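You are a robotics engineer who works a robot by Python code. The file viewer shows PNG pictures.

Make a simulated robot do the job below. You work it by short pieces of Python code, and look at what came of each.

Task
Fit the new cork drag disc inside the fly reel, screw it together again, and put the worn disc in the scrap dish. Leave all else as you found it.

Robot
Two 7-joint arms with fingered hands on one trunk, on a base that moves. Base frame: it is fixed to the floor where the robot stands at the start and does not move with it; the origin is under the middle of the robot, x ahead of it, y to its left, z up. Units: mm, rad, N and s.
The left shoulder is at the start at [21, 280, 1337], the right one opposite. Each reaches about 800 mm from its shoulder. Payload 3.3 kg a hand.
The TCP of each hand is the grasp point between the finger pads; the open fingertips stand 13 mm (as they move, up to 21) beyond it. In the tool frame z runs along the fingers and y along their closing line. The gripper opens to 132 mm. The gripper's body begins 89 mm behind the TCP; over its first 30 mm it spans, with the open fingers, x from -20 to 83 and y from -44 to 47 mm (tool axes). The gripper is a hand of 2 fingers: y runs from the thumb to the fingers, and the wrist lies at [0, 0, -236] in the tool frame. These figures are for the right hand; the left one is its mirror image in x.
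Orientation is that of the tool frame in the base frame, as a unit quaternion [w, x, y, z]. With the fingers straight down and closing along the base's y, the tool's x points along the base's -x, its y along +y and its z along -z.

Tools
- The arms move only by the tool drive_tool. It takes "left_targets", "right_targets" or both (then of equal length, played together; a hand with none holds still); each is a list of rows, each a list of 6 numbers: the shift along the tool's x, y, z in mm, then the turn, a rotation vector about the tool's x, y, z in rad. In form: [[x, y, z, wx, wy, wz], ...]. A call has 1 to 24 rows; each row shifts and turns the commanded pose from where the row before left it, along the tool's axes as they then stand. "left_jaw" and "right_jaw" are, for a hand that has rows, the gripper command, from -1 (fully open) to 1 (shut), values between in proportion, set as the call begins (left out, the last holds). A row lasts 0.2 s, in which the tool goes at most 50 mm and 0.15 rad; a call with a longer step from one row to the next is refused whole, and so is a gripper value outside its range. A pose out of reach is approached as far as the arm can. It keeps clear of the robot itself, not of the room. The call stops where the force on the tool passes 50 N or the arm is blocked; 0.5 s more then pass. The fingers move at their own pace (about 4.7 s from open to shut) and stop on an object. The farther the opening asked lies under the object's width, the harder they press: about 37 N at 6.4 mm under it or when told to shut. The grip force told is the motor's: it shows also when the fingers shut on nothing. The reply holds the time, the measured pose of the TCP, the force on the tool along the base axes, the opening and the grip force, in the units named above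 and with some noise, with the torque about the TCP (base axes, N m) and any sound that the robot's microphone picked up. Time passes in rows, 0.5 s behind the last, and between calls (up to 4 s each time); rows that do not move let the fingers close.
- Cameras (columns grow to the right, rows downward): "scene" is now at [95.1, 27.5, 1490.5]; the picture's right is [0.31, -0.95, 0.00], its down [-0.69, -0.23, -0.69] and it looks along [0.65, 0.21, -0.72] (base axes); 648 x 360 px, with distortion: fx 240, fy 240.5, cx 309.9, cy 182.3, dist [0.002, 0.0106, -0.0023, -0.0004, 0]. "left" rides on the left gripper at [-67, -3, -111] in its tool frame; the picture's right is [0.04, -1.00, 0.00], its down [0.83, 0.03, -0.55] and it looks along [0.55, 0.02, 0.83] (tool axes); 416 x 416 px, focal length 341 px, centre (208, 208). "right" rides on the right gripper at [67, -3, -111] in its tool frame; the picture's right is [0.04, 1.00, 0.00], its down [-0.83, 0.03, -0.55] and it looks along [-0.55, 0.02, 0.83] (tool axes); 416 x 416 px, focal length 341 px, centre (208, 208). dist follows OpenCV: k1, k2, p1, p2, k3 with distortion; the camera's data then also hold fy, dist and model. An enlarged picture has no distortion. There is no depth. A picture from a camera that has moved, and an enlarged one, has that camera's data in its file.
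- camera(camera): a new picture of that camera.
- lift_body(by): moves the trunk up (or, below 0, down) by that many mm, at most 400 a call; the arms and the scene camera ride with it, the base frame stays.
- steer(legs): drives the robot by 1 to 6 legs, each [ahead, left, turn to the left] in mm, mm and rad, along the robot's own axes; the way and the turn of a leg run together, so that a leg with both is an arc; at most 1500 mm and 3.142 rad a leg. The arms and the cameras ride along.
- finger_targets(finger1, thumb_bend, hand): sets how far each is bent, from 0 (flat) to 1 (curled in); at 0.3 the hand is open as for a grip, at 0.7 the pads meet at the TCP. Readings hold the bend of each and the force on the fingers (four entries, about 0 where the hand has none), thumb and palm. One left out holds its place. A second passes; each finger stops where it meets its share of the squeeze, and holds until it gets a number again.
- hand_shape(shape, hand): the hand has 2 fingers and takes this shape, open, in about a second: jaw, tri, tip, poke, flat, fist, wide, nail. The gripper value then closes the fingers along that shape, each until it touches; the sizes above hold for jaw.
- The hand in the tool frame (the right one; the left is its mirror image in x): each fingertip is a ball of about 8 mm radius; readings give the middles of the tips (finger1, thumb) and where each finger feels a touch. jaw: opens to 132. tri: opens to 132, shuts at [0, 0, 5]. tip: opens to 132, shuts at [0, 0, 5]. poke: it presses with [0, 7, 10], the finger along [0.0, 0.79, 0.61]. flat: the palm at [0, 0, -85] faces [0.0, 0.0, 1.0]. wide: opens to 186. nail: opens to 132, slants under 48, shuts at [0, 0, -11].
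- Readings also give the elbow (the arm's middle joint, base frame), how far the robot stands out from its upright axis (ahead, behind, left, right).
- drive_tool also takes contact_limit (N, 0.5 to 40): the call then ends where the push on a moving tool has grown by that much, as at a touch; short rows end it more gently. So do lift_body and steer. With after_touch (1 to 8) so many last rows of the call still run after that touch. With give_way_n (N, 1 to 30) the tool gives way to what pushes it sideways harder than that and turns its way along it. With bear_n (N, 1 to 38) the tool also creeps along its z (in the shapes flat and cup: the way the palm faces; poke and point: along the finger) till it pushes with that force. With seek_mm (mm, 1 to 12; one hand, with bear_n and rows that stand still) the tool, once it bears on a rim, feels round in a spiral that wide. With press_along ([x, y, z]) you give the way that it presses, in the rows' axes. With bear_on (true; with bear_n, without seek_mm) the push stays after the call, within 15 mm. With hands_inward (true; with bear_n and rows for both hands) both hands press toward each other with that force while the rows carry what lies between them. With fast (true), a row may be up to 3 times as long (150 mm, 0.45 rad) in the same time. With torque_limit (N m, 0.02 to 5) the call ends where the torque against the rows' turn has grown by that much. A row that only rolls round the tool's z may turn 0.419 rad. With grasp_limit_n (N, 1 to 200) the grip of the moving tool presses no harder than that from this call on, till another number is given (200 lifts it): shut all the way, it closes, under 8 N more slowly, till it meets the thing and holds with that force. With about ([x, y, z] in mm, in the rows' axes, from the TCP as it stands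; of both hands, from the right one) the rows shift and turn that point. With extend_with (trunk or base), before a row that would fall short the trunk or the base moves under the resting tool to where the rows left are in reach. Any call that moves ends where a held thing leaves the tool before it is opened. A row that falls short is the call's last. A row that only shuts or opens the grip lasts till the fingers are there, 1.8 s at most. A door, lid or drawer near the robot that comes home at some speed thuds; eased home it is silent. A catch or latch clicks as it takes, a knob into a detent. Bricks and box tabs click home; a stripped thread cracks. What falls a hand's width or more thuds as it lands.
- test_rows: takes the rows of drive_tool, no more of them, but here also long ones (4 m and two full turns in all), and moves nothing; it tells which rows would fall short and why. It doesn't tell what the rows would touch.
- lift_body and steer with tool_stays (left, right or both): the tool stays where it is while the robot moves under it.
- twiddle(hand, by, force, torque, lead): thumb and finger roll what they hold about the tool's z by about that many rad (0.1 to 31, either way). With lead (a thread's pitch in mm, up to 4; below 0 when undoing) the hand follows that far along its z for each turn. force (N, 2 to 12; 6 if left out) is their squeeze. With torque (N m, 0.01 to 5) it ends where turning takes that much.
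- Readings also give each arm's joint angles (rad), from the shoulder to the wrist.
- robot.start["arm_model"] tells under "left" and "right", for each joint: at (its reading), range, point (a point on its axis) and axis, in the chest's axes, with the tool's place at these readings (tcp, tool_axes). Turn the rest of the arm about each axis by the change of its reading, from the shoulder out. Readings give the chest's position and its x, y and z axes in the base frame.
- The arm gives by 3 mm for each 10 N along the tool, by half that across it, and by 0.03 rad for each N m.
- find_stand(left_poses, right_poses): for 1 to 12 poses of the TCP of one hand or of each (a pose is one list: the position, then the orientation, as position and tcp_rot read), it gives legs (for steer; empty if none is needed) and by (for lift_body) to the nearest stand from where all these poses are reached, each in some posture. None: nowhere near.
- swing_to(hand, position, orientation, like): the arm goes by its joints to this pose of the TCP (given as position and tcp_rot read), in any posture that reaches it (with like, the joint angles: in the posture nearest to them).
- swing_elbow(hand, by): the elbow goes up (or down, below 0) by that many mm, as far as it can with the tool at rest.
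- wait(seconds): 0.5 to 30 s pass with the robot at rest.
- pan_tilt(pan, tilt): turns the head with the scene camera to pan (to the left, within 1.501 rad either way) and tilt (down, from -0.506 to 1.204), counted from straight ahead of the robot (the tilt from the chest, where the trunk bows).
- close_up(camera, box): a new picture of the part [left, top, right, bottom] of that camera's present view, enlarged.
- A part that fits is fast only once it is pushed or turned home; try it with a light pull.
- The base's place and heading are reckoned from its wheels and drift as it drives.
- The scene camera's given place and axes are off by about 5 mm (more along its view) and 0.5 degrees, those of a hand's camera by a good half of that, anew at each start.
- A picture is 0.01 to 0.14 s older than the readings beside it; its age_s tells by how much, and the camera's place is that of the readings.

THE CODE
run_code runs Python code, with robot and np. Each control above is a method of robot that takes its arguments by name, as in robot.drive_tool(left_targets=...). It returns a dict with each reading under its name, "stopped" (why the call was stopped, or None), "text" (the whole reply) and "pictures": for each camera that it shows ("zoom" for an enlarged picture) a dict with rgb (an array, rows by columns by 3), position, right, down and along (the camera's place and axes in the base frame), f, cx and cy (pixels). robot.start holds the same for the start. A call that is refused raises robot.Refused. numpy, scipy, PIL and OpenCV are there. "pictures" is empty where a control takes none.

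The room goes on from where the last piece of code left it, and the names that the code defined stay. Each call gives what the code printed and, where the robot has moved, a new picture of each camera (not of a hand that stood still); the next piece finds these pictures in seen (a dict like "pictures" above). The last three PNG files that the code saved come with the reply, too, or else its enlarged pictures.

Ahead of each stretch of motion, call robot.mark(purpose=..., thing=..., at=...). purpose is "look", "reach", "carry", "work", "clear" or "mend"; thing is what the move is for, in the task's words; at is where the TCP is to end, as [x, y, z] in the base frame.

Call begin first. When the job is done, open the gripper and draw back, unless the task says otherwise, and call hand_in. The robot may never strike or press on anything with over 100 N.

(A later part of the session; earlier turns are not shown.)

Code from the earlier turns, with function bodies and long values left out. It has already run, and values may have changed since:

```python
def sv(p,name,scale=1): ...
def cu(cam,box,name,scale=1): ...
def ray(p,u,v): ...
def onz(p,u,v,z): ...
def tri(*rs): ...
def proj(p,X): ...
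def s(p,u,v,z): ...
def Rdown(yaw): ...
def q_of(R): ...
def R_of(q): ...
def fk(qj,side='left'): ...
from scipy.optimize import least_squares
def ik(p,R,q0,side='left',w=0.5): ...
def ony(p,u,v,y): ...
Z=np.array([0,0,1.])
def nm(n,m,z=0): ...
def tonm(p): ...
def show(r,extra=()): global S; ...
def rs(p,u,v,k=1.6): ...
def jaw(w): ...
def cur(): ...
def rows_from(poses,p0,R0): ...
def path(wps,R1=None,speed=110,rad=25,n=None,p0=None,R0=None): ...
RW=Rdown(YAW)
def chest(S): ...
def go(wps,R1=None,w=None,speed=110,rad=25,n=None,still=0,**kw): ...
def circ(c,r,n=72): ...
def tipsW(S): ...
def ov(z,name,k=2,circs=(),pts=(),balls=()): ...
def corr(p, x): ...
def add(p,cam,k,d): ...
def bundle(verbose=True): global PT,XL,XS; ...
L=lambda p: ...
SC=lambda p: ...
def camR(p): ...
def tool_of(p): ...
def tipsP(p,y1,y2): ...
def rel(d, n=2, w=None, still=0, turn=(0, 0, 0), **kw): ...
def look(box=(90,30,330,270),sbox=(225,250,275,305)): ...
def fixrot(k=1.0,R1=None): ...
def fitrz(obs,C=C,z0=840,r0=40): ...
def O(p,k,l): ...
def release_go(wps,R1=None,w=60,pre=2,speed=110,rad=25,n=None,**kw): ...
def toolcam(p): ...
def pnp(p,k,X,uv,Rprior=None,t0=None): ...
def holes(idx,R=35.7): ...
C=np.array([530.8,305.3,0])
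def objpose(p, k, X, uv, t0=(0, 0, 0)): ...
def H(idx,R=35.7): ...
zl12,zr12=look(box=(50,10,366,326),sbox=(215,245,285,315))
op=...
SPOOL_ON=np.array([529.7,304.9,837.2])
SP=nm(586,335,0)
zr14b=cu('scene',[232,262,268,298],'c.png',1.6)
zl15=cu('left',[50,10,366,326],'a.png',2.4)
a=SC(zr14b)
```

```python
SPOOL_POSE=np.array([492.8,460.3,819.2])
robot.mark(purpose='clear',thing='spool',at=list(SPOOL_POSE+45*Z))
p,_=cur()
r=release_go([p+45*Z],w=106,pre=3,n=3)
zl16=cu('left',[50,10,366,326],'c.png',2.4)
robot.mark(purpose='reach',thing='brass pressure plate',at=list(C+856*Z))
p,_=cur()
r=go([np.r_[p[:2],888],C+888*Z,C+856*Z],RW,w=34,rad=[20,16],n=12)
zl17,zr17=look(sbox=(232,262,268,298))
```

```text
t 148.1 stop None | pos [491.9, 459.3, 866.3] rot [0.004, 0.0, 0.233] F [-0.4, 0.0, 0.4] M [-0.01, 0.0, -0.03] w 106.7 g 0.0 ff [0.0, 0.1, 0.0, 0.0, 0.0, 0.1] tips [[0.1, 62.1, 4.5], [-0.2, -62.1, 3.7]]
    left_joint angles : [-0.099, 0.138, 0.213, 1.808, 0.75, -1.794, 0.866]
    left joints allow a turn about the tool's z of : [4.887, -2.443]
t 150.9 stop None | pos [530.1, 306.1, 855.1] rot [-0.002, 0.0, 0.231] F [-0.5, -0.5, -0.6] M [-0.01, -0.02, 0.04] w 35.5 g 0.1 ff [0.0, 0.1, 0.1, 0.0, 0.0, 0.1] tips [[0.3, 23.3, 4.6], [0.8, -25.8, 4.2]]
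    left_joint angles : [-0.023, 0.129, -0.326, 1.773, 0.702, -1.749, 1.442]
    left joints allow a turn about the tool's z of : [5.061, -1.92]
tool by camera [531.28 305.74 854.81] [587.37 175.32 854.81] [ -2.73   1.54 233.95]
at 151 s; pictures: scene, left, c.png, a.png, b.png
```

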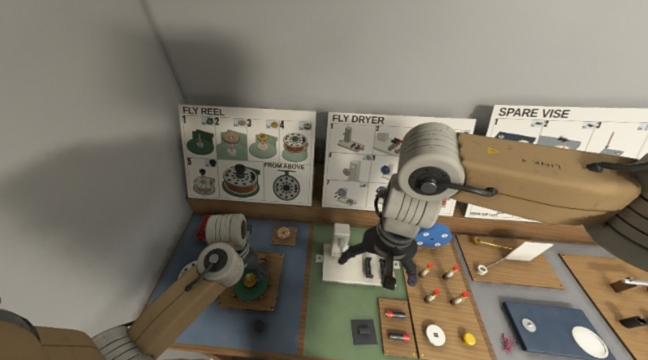

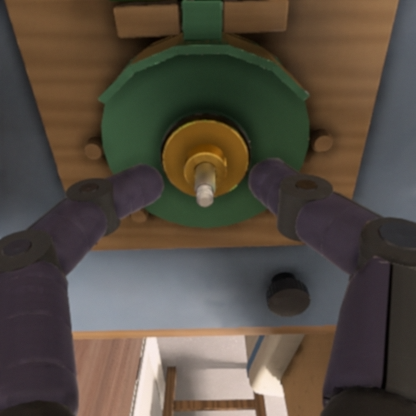

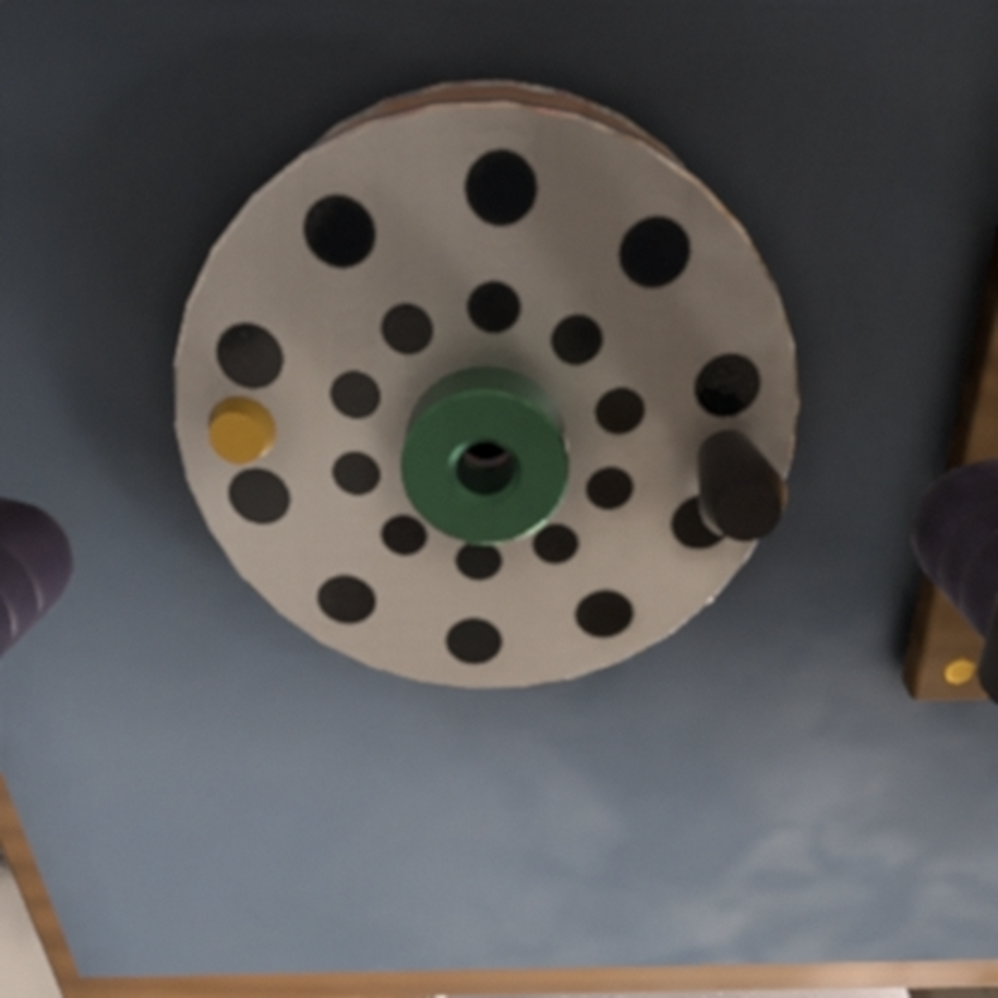

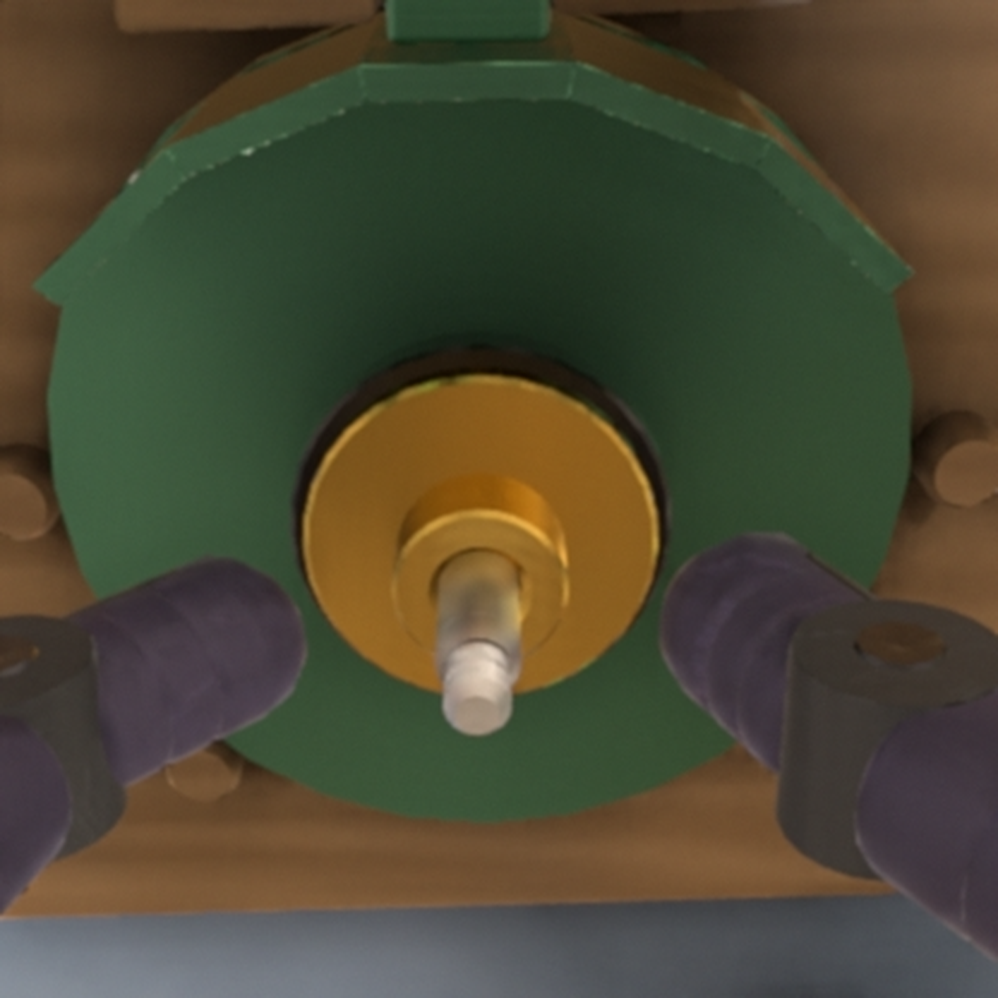

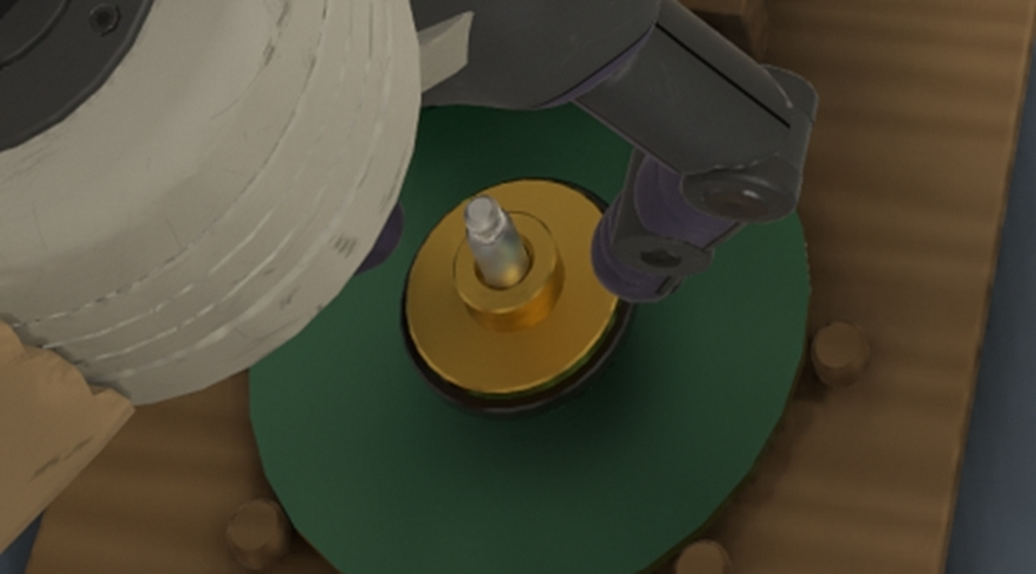

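```python
def handcam(p):
    q=toolcam(p); Fl=np.array([-1,1,-1.])
    for k in ('position','right','down','along'): q[k]=q[k]*Fl
    return q
def fitc(p,k,uv,r,z0=-20):
    q=handcam(p)
    def f(x): return [np.linalg.norm((onz(q,u/k,v/k,x[2])-x)[:2])-r for u,v in uv]
    s_=least_squares(f,[0,0,z0]); return s_.x,np.abs(s_.fun).max()
bp=fitc(zl17,2.4,[(480,374),(400,391),(335,446),(303,535),(325,615),(380,671),(440,692),(520,692),(590,664),(640,603),(660,525),(635,447),(570,394)],19); print('plate top',bp)
q=handcam(zl17)
print('hub top',fitrz(O(q,2.4,[(478,509),(420,530),(393,585),(410,635),(555,630),(570,580),(540,527)]),bp[0],-15,9))
print('hub base',fitrz(O(q,2.4,[(478,474),(425,492),(402,525),(563,522),(535,490)]),bp[0],-15,9))
print('worn',fitrz(O(q,2.4,[(292,520),(669,510),(320,432),(640,425),(480,355)]),bp[0],-15,20))
print('frame',fitrz(O(q,2.4,[(48,410),(911,400),(80,570),(890,550),(490,822),(330,792),(660,785)]),bp[0],-45,50))
print('spindle top',[onz(q,477/2.4,711/2.4,z) for z in (4,6,8)])
print('wall corners',tri(rs(L(zl17),34,287,2.4),rs(SC(zr14b),347,55)),tri(rs(L(zl17),914,272,2.4),rs(SC(zr14b),761,100)))
print('spool on mat',objpose(zl16,2.4,H([0,1,2,3,4,5,6,8,9]),[(501,187),(339,230),(250,355),(259,495),(346,599),(474,640),(604,613),(728,384),(655,251)]))
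```

```text
plate top (array([ -0.31,  -0.62, -24.38]), np.float64(0.3662029847974786))
hub top (array([  8.94, -14.21]), array([-0.09, -0.02, -0.05,  0.04, -0.07,  0.08,  0.11]))
hub base (array([  9.14, -22.34]), array([-0.05,  0.02, -0.19,  0.18,  0.05]))
worn (array([ 20.48, -26.08]), array([-0.07, -0.16,  0.12,  0.37, -0.26]))
frame (array([ 50.34, -42.85]), array([ 0.05, -0.35,  0.37,  0.16,  0.18, -0.42,  0.03]))
spindle top [array([-3.27, -0.16,  4.  ]), array([-2.01, -0.24,  6.  ]), array([-0.76, -0.32,  8.  ])]
wall corners (array([554.48, 349.08, 843.37]), [0.1291231049852678, 0.12912310498531612]) (array([569.88, 273.84, 843.38]), [0.060041725738933786, 0.06004172573902308])
spool on mat (array([  1.11,   0.26, -33.85]), array([  -6.63,   -9.44, -110.87]), np.float64(0.34865153655364356))
at 151 s; pictures: none, as the robot has not moved
```

```python
robot.mark(purpose='reach',thing='brass pressure plate',at=list(C+843.5*Z))
r=rel((-0.1,-0.3,-11.7),n=4,w=25,still=2)
print(r.get('left_touch'))
r=show(robot.drive_tool(left_targets=[[0.]*6]*2,left_jaw=1.0,grasp_limit_n=8))
zl18,zr18=look(sbox=(232,262,268,298))
```

```text
t 152.4 stop None | pos [531.2, 305.4, 844.6] rot [0.0, 0.0, 0.231] F [0.5, -0.2, 2.4] M [0.01, 0.01, -0.03] w 23.9 g 0.1 ff [2.4, 0.0, 0.0, 0.0, 0.2, 0.1] tips [[0.2, 18.4, 5.3], [0.1, -21.0, 5.0]]
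    left_mean force : [0.26, -0.26, 2.35]
    left_touch : [[-0.3, 18.0, 14.2], None]
    right_mean force : [-0.1, 0.11, 0.2]
    left joints allow a turn about the tool's z of : [5.76, -2.094]
[[-0.3, 18.0, 14.2], None]
t 153.6 stop None | pos [531.6, 305.1, 844.5] rot [0.0, 0.0, 0.231] F [-0.3, -0.3, 1.7] M [0.0, 0.03, 0.0] w 17.5 g 7.9 ff [8.9, 0.1, 0.1, 0.0, 8.5, 0.1] tips [[0.1, 19.5, 5.4], [0.4, -16.1, 5.4]]
    left_mean force : [-0.03, -0.08, 1.91]
    left_touch : [[0.2, 18.1, 14.2], [1.8, -17.6, 14.8]]
    right_mean force : [-0.28, -0.04, -0.2]
    left joints allow a turn about the tool's z of : [5.76, -2.094]
tool by camera [531.31 305.69 844.38] [587.38 175.26 844.38] [ -1.58   1.14 233.79]
at 154 s; pictures: scene, left, a.png, b.png
```

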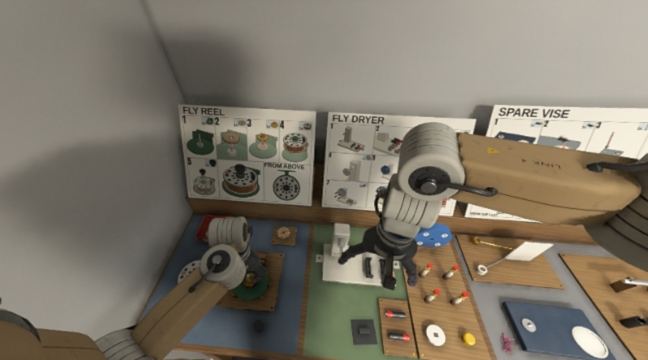

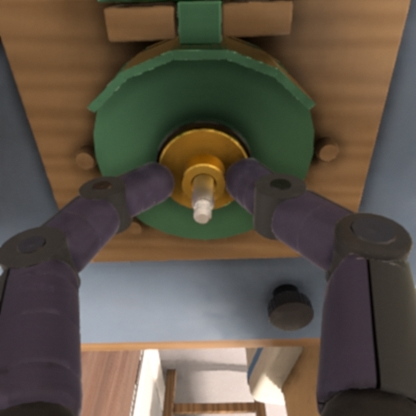

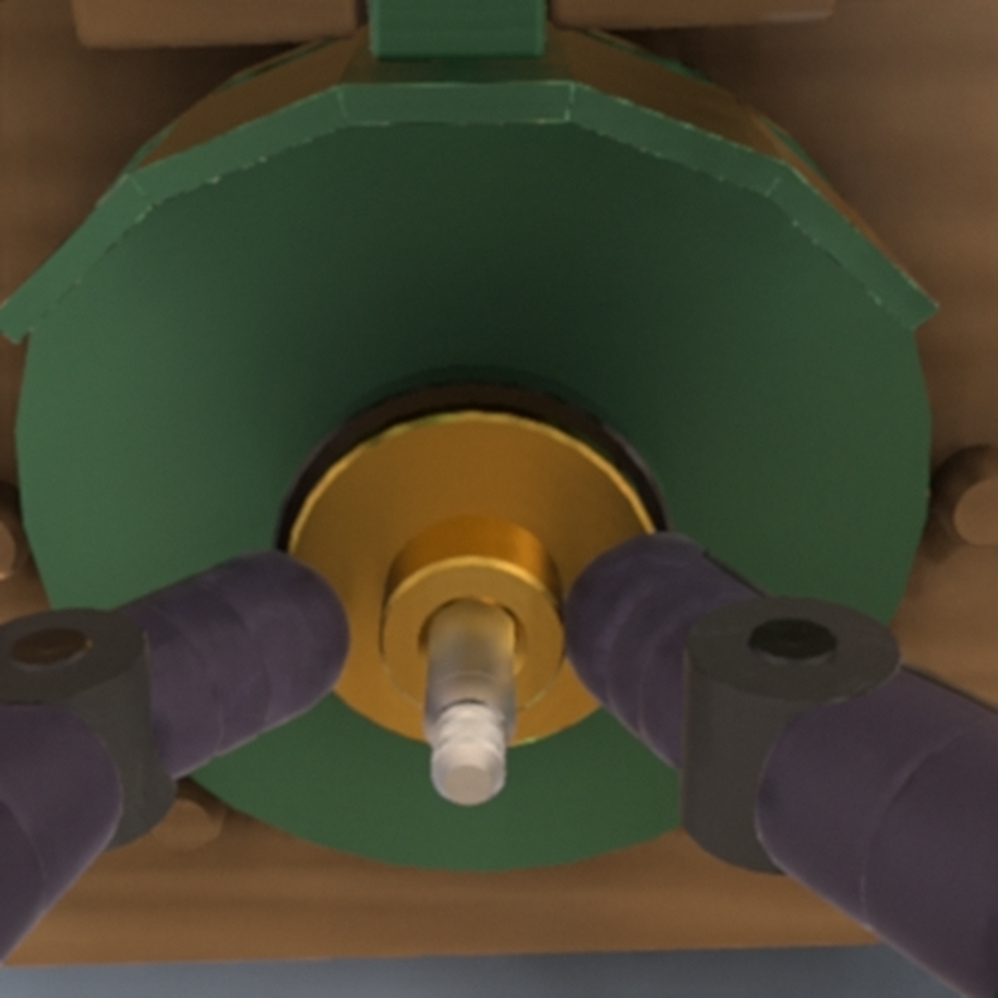

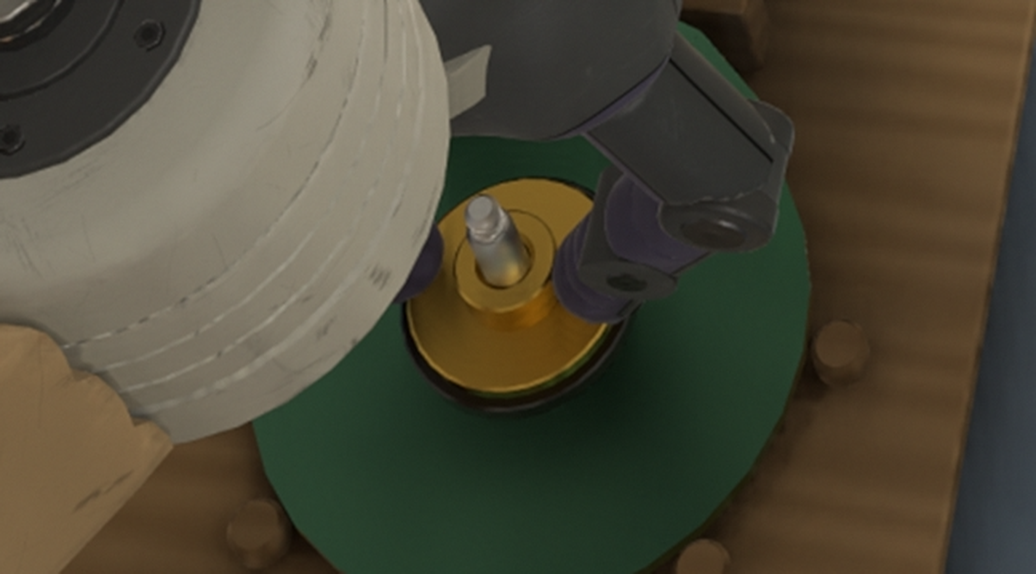

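```python
zz=cu('left',[145,110,265,230],'a.png',2.4)
bp2=fitc(zl18,2.4,[(472,410),(400,425),(330,474),(290,545),(654,528),(615,468),(545,423),(400,735),(540,738),(360,712),(590,712)],19); print('plate top',bp2)
q=handcam(zl18)
print('hub top',fitrz(O(q,2.4,[(470,557),(410,580),(382,635),(400,685),(548,683),(565,630),(535,578)]),bp2[0],-5,9))
print('frame',fitrz(O(q,2.4,[(16,440),(932,440),(45,595),(905,600),(485,871),(330,846),(650,838)]),bp2[0],-45,50))
zs_=cu('scene',[243,268,268,290],'b.png',1.6)
zrr=cu('scene',[345,250,425,295],'c.png',1.6)
```

```text
plate top (array([ -0.56,   0.  , -14.36]), np.float64(0.1693363172828981))
hub top (array([ 8.72, -4.43]), array([ 0.02, -0.01,  0.08,  0.1 , -0.12, -0.03, -0.03]))
frame (array([ 50.75, -32.92]), array([-0.02, -0.32,  0.29,  0.26,  0.13, -0.23, -0.11]))
at 154 s; pictures: a.png, b.png, c.png
```

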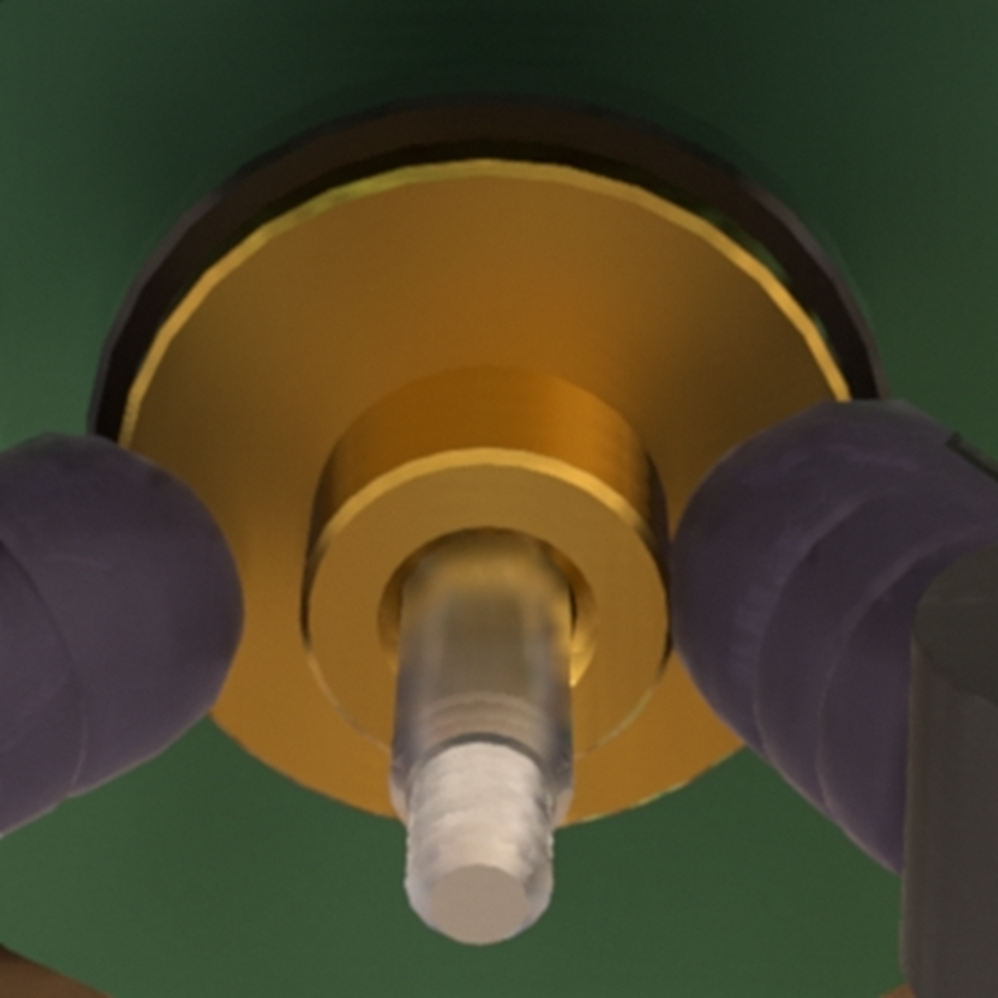

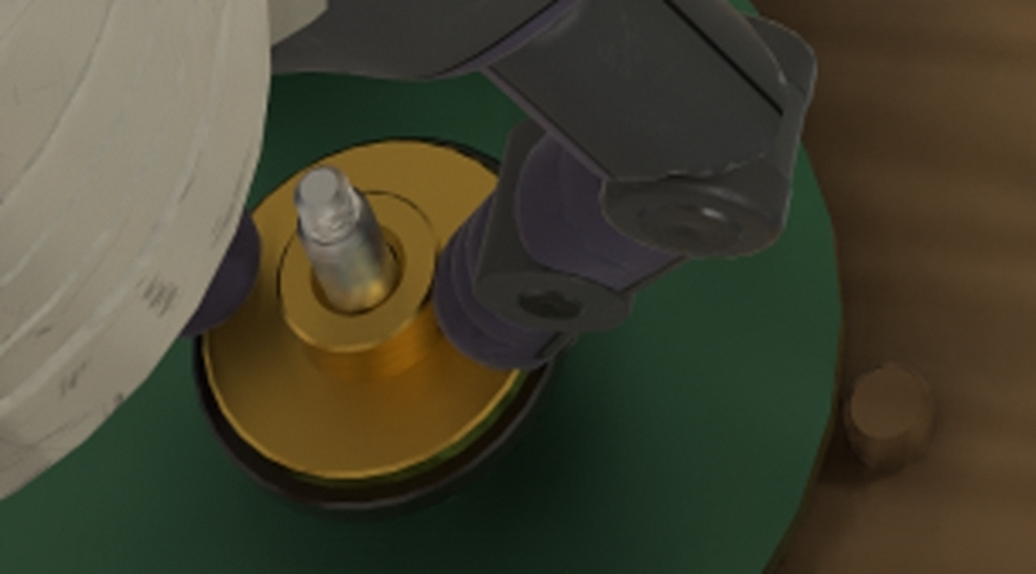

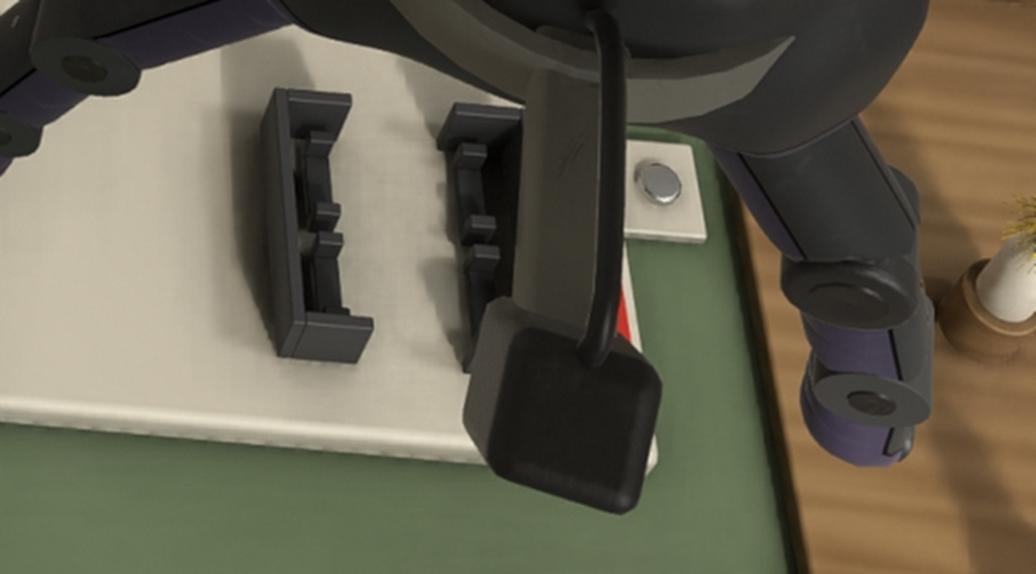

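```python
robot.mark(purpose='mend',thing='brass pressure plate (grip its hub)',at=list(C+845*Z))
r=show(robot.drive_tool(left_targets=[[0.]*6],left_jaw=jaw(22)))
r=rel((-0.3,0,2.5),n=1)
r=show(robot.drive_tool(left_targets=[[0.]*6]*2,left_jaw=1.0,grasp_limit_n=1.5))
zl19,zr19=look(sbox=(232,262,268,298))
```

```text
t 154.5 stop None | pos [531.6, 305.3, 844.1] rot [0.0, 0.0, 0.231] F [0.3, 0.8, 0.5] M [0.0, 0.0, 0.03] w 23.0 g 0.1 ff [1.1, 0.0, 0.0, 0.1, 0.1, 0.0] tips [[0.1, 20.0, 5.0], [-0.5, -20.4, 4.4]]
    left_mean force : [-0.3, 0.8, 1.27]
    left_touch : [[-0.3, 19.1, 14.1], None]
    right_mean force : [-0.26, 0.26, -0.14]
    left joints allow a turn about the tool's z of : [5.76, -2.094]
t 155.2 stop None | pos [531.5, 305.8, 845.4] rot [-0.002, 0.0, 0.233] F [0.5, 0.6, -0.4] M [0.02, 0.0, 0.0] w 21.4 g 0.2 ff [0.0, 0.0, 0.0, 0.0, 0.0, 0.0] tips [[-0.5, 17.6, 5.5], [-0.5, -20.4, 4.4]]
    left joints allow a turn about the tool's z of : [5.76, -1.92]
t 155.9 stop None | pos [531.5, 305.8, 845.5] rot [-0.002, 0.0, 0.231] F [-0.4, -0.5, -0.7] M [-0.04, -0.03, 0.05] w 14.1 g 1.5 ff [1.3, 0.1, 0.0, 0.1, 1.5, 0.0] tips [[0.1, 15.7, 6.3], [-0.1, -16.1, 4.6]]
    left_mean force : [0.25, -0.35, 0.03]
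    left_touch : [[-0.7, 9.3, 6.3], [0.4, -9.0, 5.3]]
    right_mean force : [-0.28, 0.07, -0.07]
    left joints allow a turn about the tool's z of : [5.76, -1.92]
tool by camera [531.89 305.23 845.73] [587.84 174.68 845.73] [ -1.91   0.36 232.7 ]
at 156 s; pictures: scene, left, a.png, b.png
```

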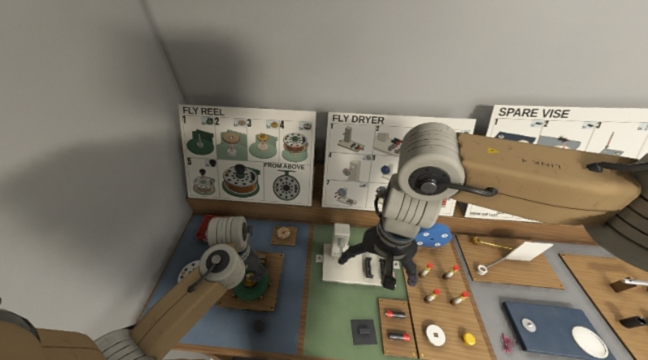

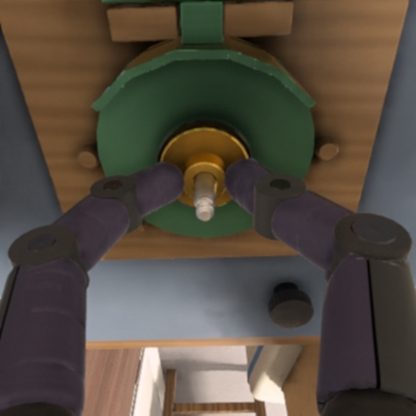

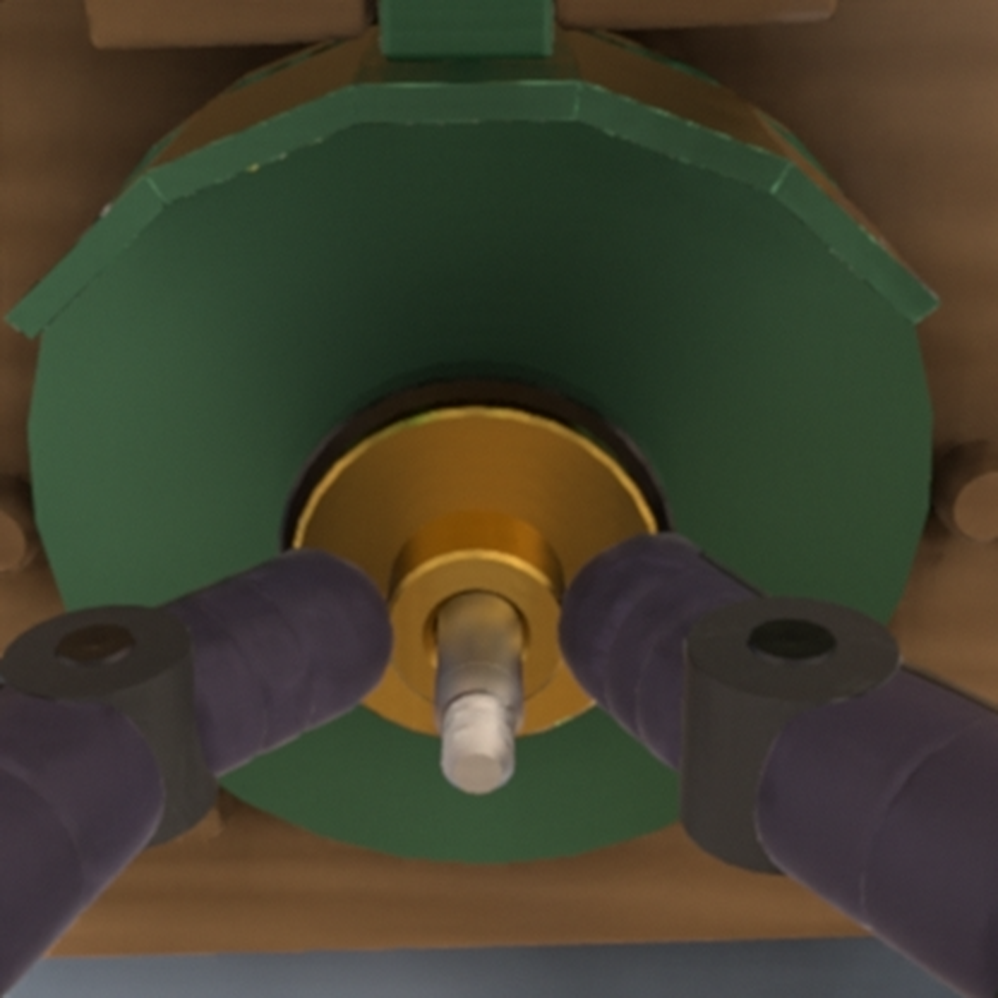

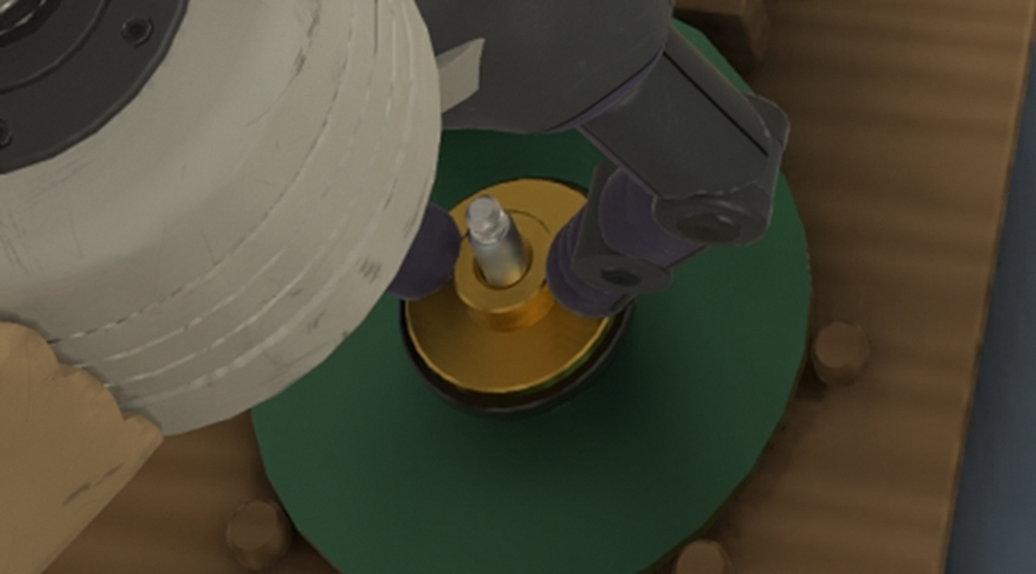

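```python
r=rel((0,0,-1.5),n=1)
r=show(robot.drive_tool(left_targets=[[0.]*6]*2,left_jaw=1.0,grasp_limit_n=7))
zl20=cu('left',[90,30,330,270],'c.png',2.4)
BRASS_ON=(np.array(S['left_position'])+tool_of(zl20)[0])/2
robot.mark(purpose='carry',thing='brass pressure plate (off the spindle)',at=list(BRASS_ON+44*Z))
r=rel((0,0,44),n=8)
zl21,zr21=look(sbox=(228,256,272,298))
```

```text
t 156.6 stop None | pos [532.0, 305.5, 845.0] rot [0.0, 0.0, 0.231] F [-0.4, -0.5, 2.4] M [0.01, 0.0, 0.02] w 14.7 g 1.3 ff [2.1, 0.0, 0.1, 0.0, 2.0, 0.0] tips [[-0.2, 15.7, 4.6], [-0.1, -16.1, 4.6]]
    left_touch : [[-0.4, 9.7, 8.4], [1.2, -9.7, 5.2]]
    left joints allow a turn about the tool's z of : [5.76, -2.094]
t 157.1 stop None | pos [532.1, 305.5, 844.6] rot [-0.002, 0.0, 0.231] F [0.0, 0.2, 1.0] M [0.01, -0.02, 0.05] w 14.8 g 7.3 ff [5.7, 0.0, 0.0, 0.1, 6.0, 0.0] tips [[-0.2, 15.7, 4.6], [0.3, -14.8, 4.0]]
    left_mean force : [0.01, 0.03, 1.2]
    left_touch : [[0.6, 8.8, 5.0], [1.2, -9.2, 4.1]]
    right_mean force : [0.09, -0.37, -0.08]
    left joints allow a turn about the tool's z of : [5.76, -2.094]
t 159.2 stop None | pos [531.8, 304.5, 889.2] rot [-0.002, 0.0, 0.231] F [-0.6, 0.5, 0.0] M [0.0, 0.0, 0.01] w 14.8 g 6.7 ff [5.6, 0.0, 0.1, 0.0, 5.4, 0.1] tips [[-0.2, 15.7, 4.6], [0.3, -14.8, 4.0]]
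    left_touch : [[-0.1, 9.4, 4.0], [1.1, -9.4, 5.7]]
    left joints allow a turn about the tool's z of : [4.712, -1.745]
tool by camera [532.22 306.31 888.83] [588.42 175.66 888.83] [ -3.09   0.16 232.55]
at 159 s; pictures: scene, left, c.png, a.png, b.png
```

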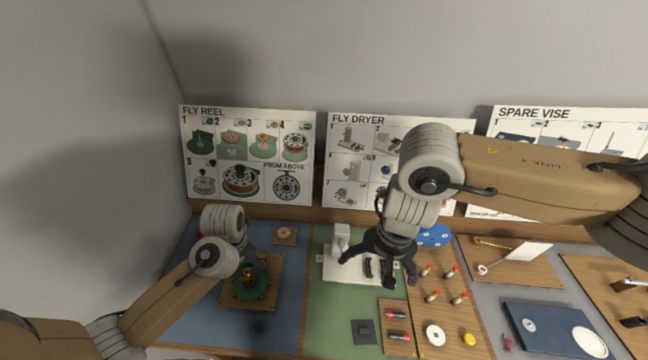

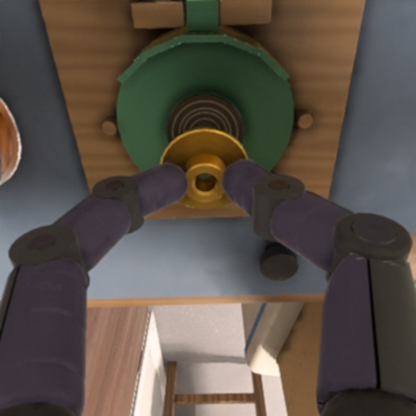

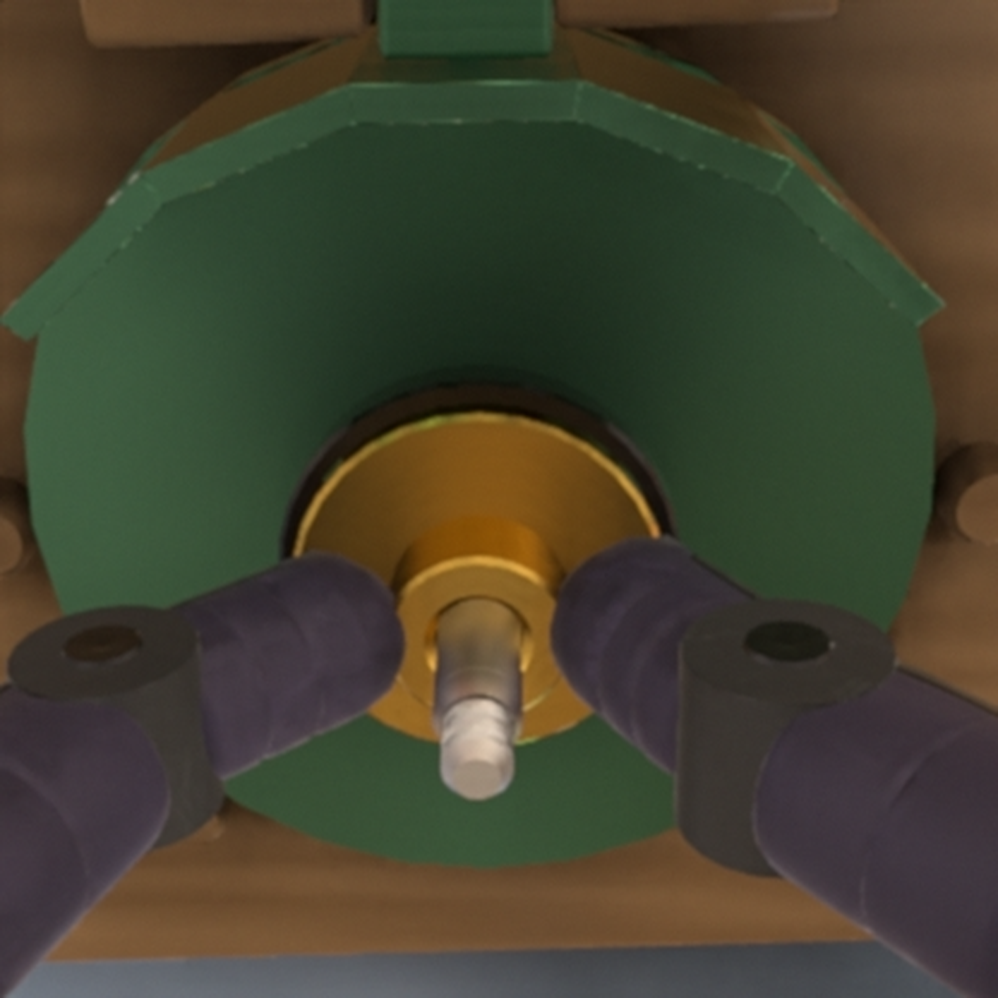

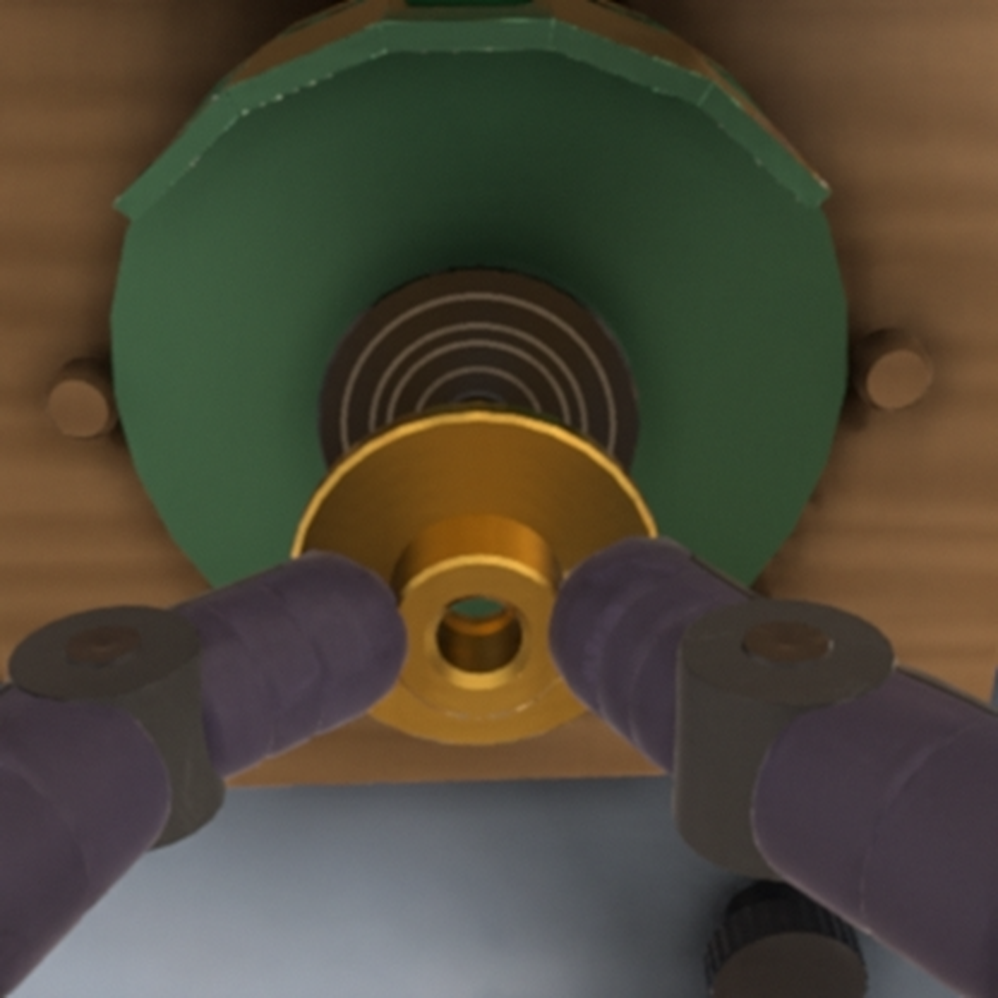

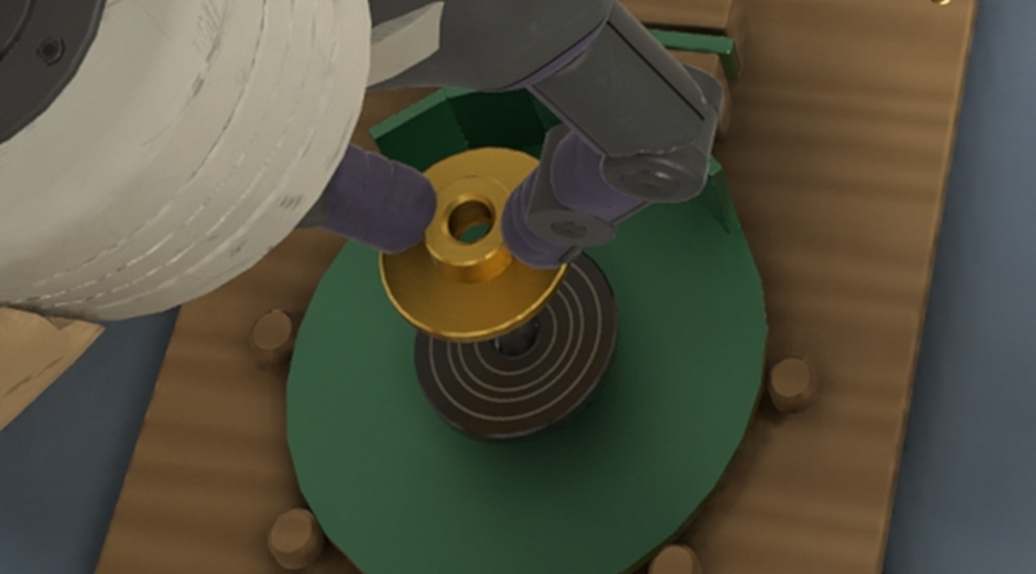

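```python
BP=nm(478,205,0)
robot.mark(purpose='carry',thing='brass pressure plate (set aside on the mat)',at=list(BP+816*Z))
r=go([BP+889*Z,BP+824*Z],RW,rad=30,n=10)
r=rel((0,0,-14),n=14,contact_limit=2)
zl22,zr22=look(sbox=(228,256,272,298))
BRASS_POSE=(np.array(S['left_position'])+tool_of(zl22)[0])/2
```

```text
t 161.6 stop None | pos [418.2, 309.9, 822.1] rot [-0.002, 0.002, 0.231] F [-0.1, 0.0, -0.4] M [-0.01, -0.02, 0.03] w 14.8 g 7.3 ff [5.7, 0.1, 0.0, 0.0, 5.2, 0.0] tips [[-0.2, 15.7, 4.6], [0.3, -14.8, 4.0]]
    left_touch : [[0.4, 9.2, 5.3], [0.6, -9.2, 6.7]]
    left_joint angles : [-0.403, 0.11, -0.297, 1.974, 0.777, -1.548, 1.34]
    left joints allow a turn about the tool's z of : [5.76, -2.094]
t 163.7 stop stopped in row 8 (left hand): the force on the tool changed by as much as was asked; the commanded pose now lies on the row's line, as far along as the tool got | pos [416.5, 310.4, 818.2] rot [-0.002, 0.0, 0.231] F [0.0, -1.4, 0.8] M [-0.01, 0.0, -0.02] w 14.9 g 6.9 ff [6.1, 0.1, 0.1, 0.0, 6.5, 0.1] tips [[-0.2, 15.7, 4.6], [0.3, -14.8, 4.0]]
    left_touch : [[-0.1, 8.8, 4.8], [0.4, -9.1, 5.1]]
    left joints allow a turn about the tool's z of : [5.934, -2.094]
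    stopped in row 8 (left hand) : the force on the tool changed by as much as was asked; the commanded pose now lies on the row's line, as far along as the tool got
tool by camera [417.15 310.23 817.12] [477.33 205.94 817.12] [ -2.13   1.7  233.58]
at 164 s; pictures: scene, left, a.png, b.png
```

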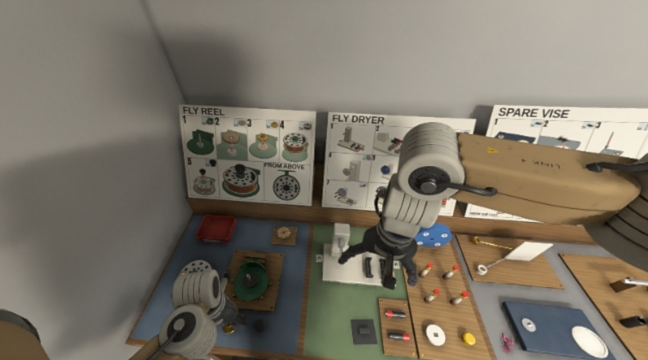

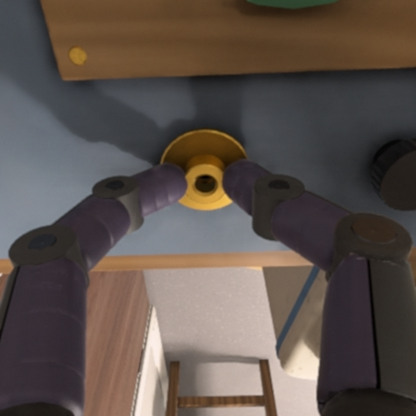

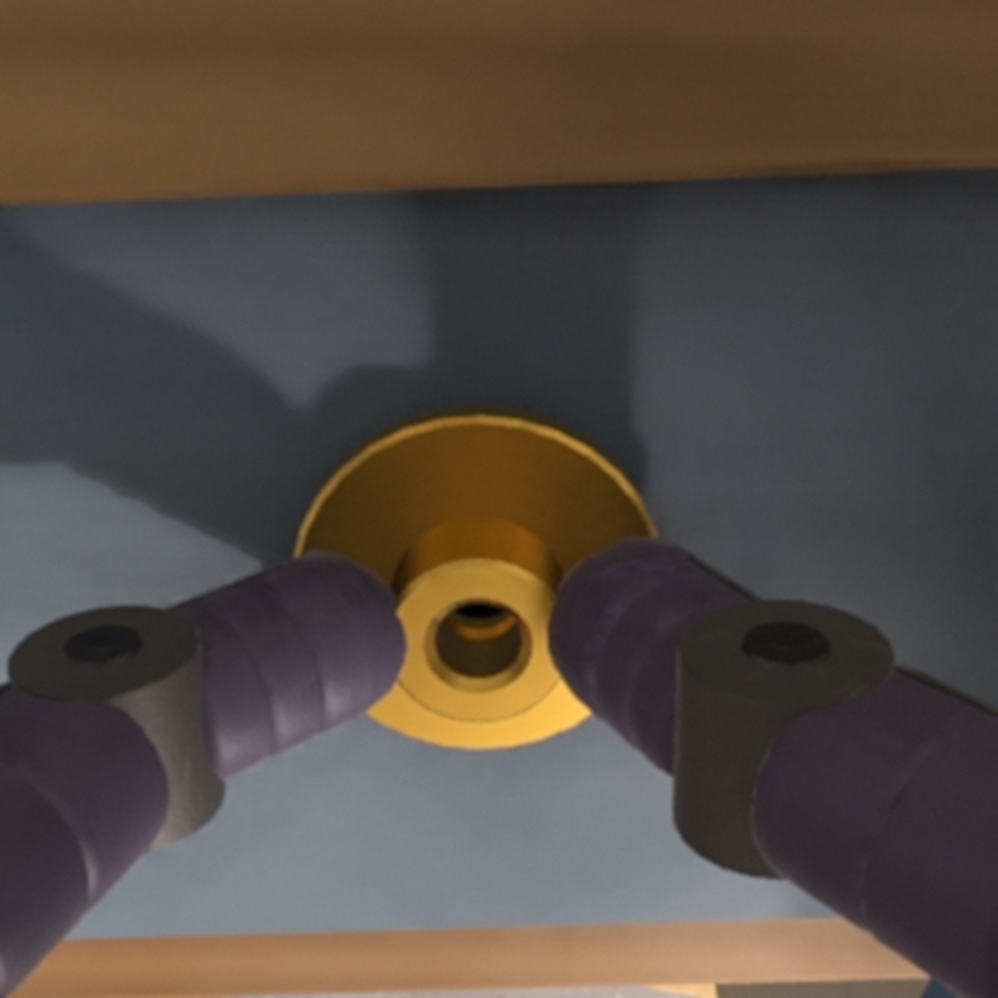

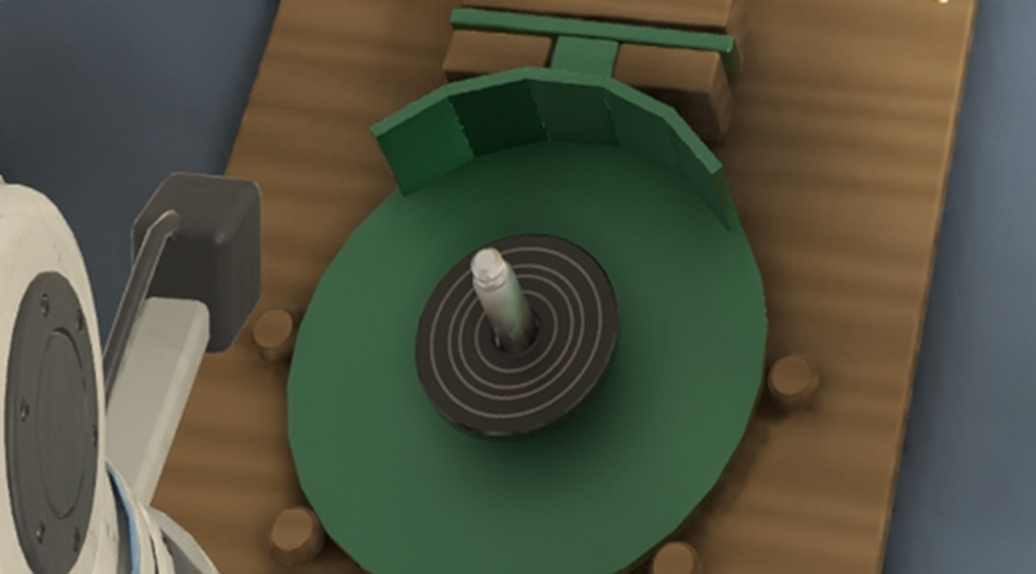

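```python
robot.mark(purpose='clear',thing='brass pressure plate',at=list(BRASS_POSE))
show(robot.drive_tool(left_targets=[[0.]*6],left_jaw=jaw(28)))
zl23=cu('left',[90,30,330,270],'c.png',2.4)
C=np.array([531.2,305.3,0])
robot.mark(purpose='reach',thing='worn disc',at=list(C+838*Z))
p,_=cur()
r=go([np.r_[p[:2],868],C+868*Z,C+838*Z],RW,w=54,rad=[25,15],n=11)
zl24,zr24=look(sbox=(228,256,272,298))
```

```text
t 164.9 stop None | pos [416.4, 310.7, 817.9] rot [-0.002, 0.0, 0.231] F [-0.3, -0.8, -0.5] M [0.02, 0.04, 0.0] w 30.2 g 0.0 ff [0.1, 0.1, 0.1, 0.0, 0.1, 0.0] tips [[-0.2, 22.5, 5.6], [-0.7, -22.1, 5.5]]
    left_mean force : [-0.04, -0.17, 0.65]
    right_mean force : [-0.3, 0.01, -0.09]
    left joints allow a turn about the tool's z of : [5.934, -2.094]
t 167.5 stop None | pos [532.2, 305.6, 836.5] rot [-0.002, 0.002, 0.231] F [0.2, 0.6, 0.0] M [-0.02, -0.02, 0.01] w 53.8 g 0.1 ff [0.0, 0.0, 0.1, 0.0, 0.0, 0.0] tips [[-0.4, 34.2, 5.0], [-0.8, -35.9, 5.2]]
    left_joint angles : [-0.026, 0.079, -0.283, 1.702, 0.71, -1.677, 1.381]
    left joints allow a turn about the tool's z of : [5.76, -2.094]
tool by camera [531.95 305.71 836.72] [588.01 175.14 836.72] [ -4.81   2.94 233.68]
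at 168 s; pictures: scene, left, c.png, a.png, b.png
```

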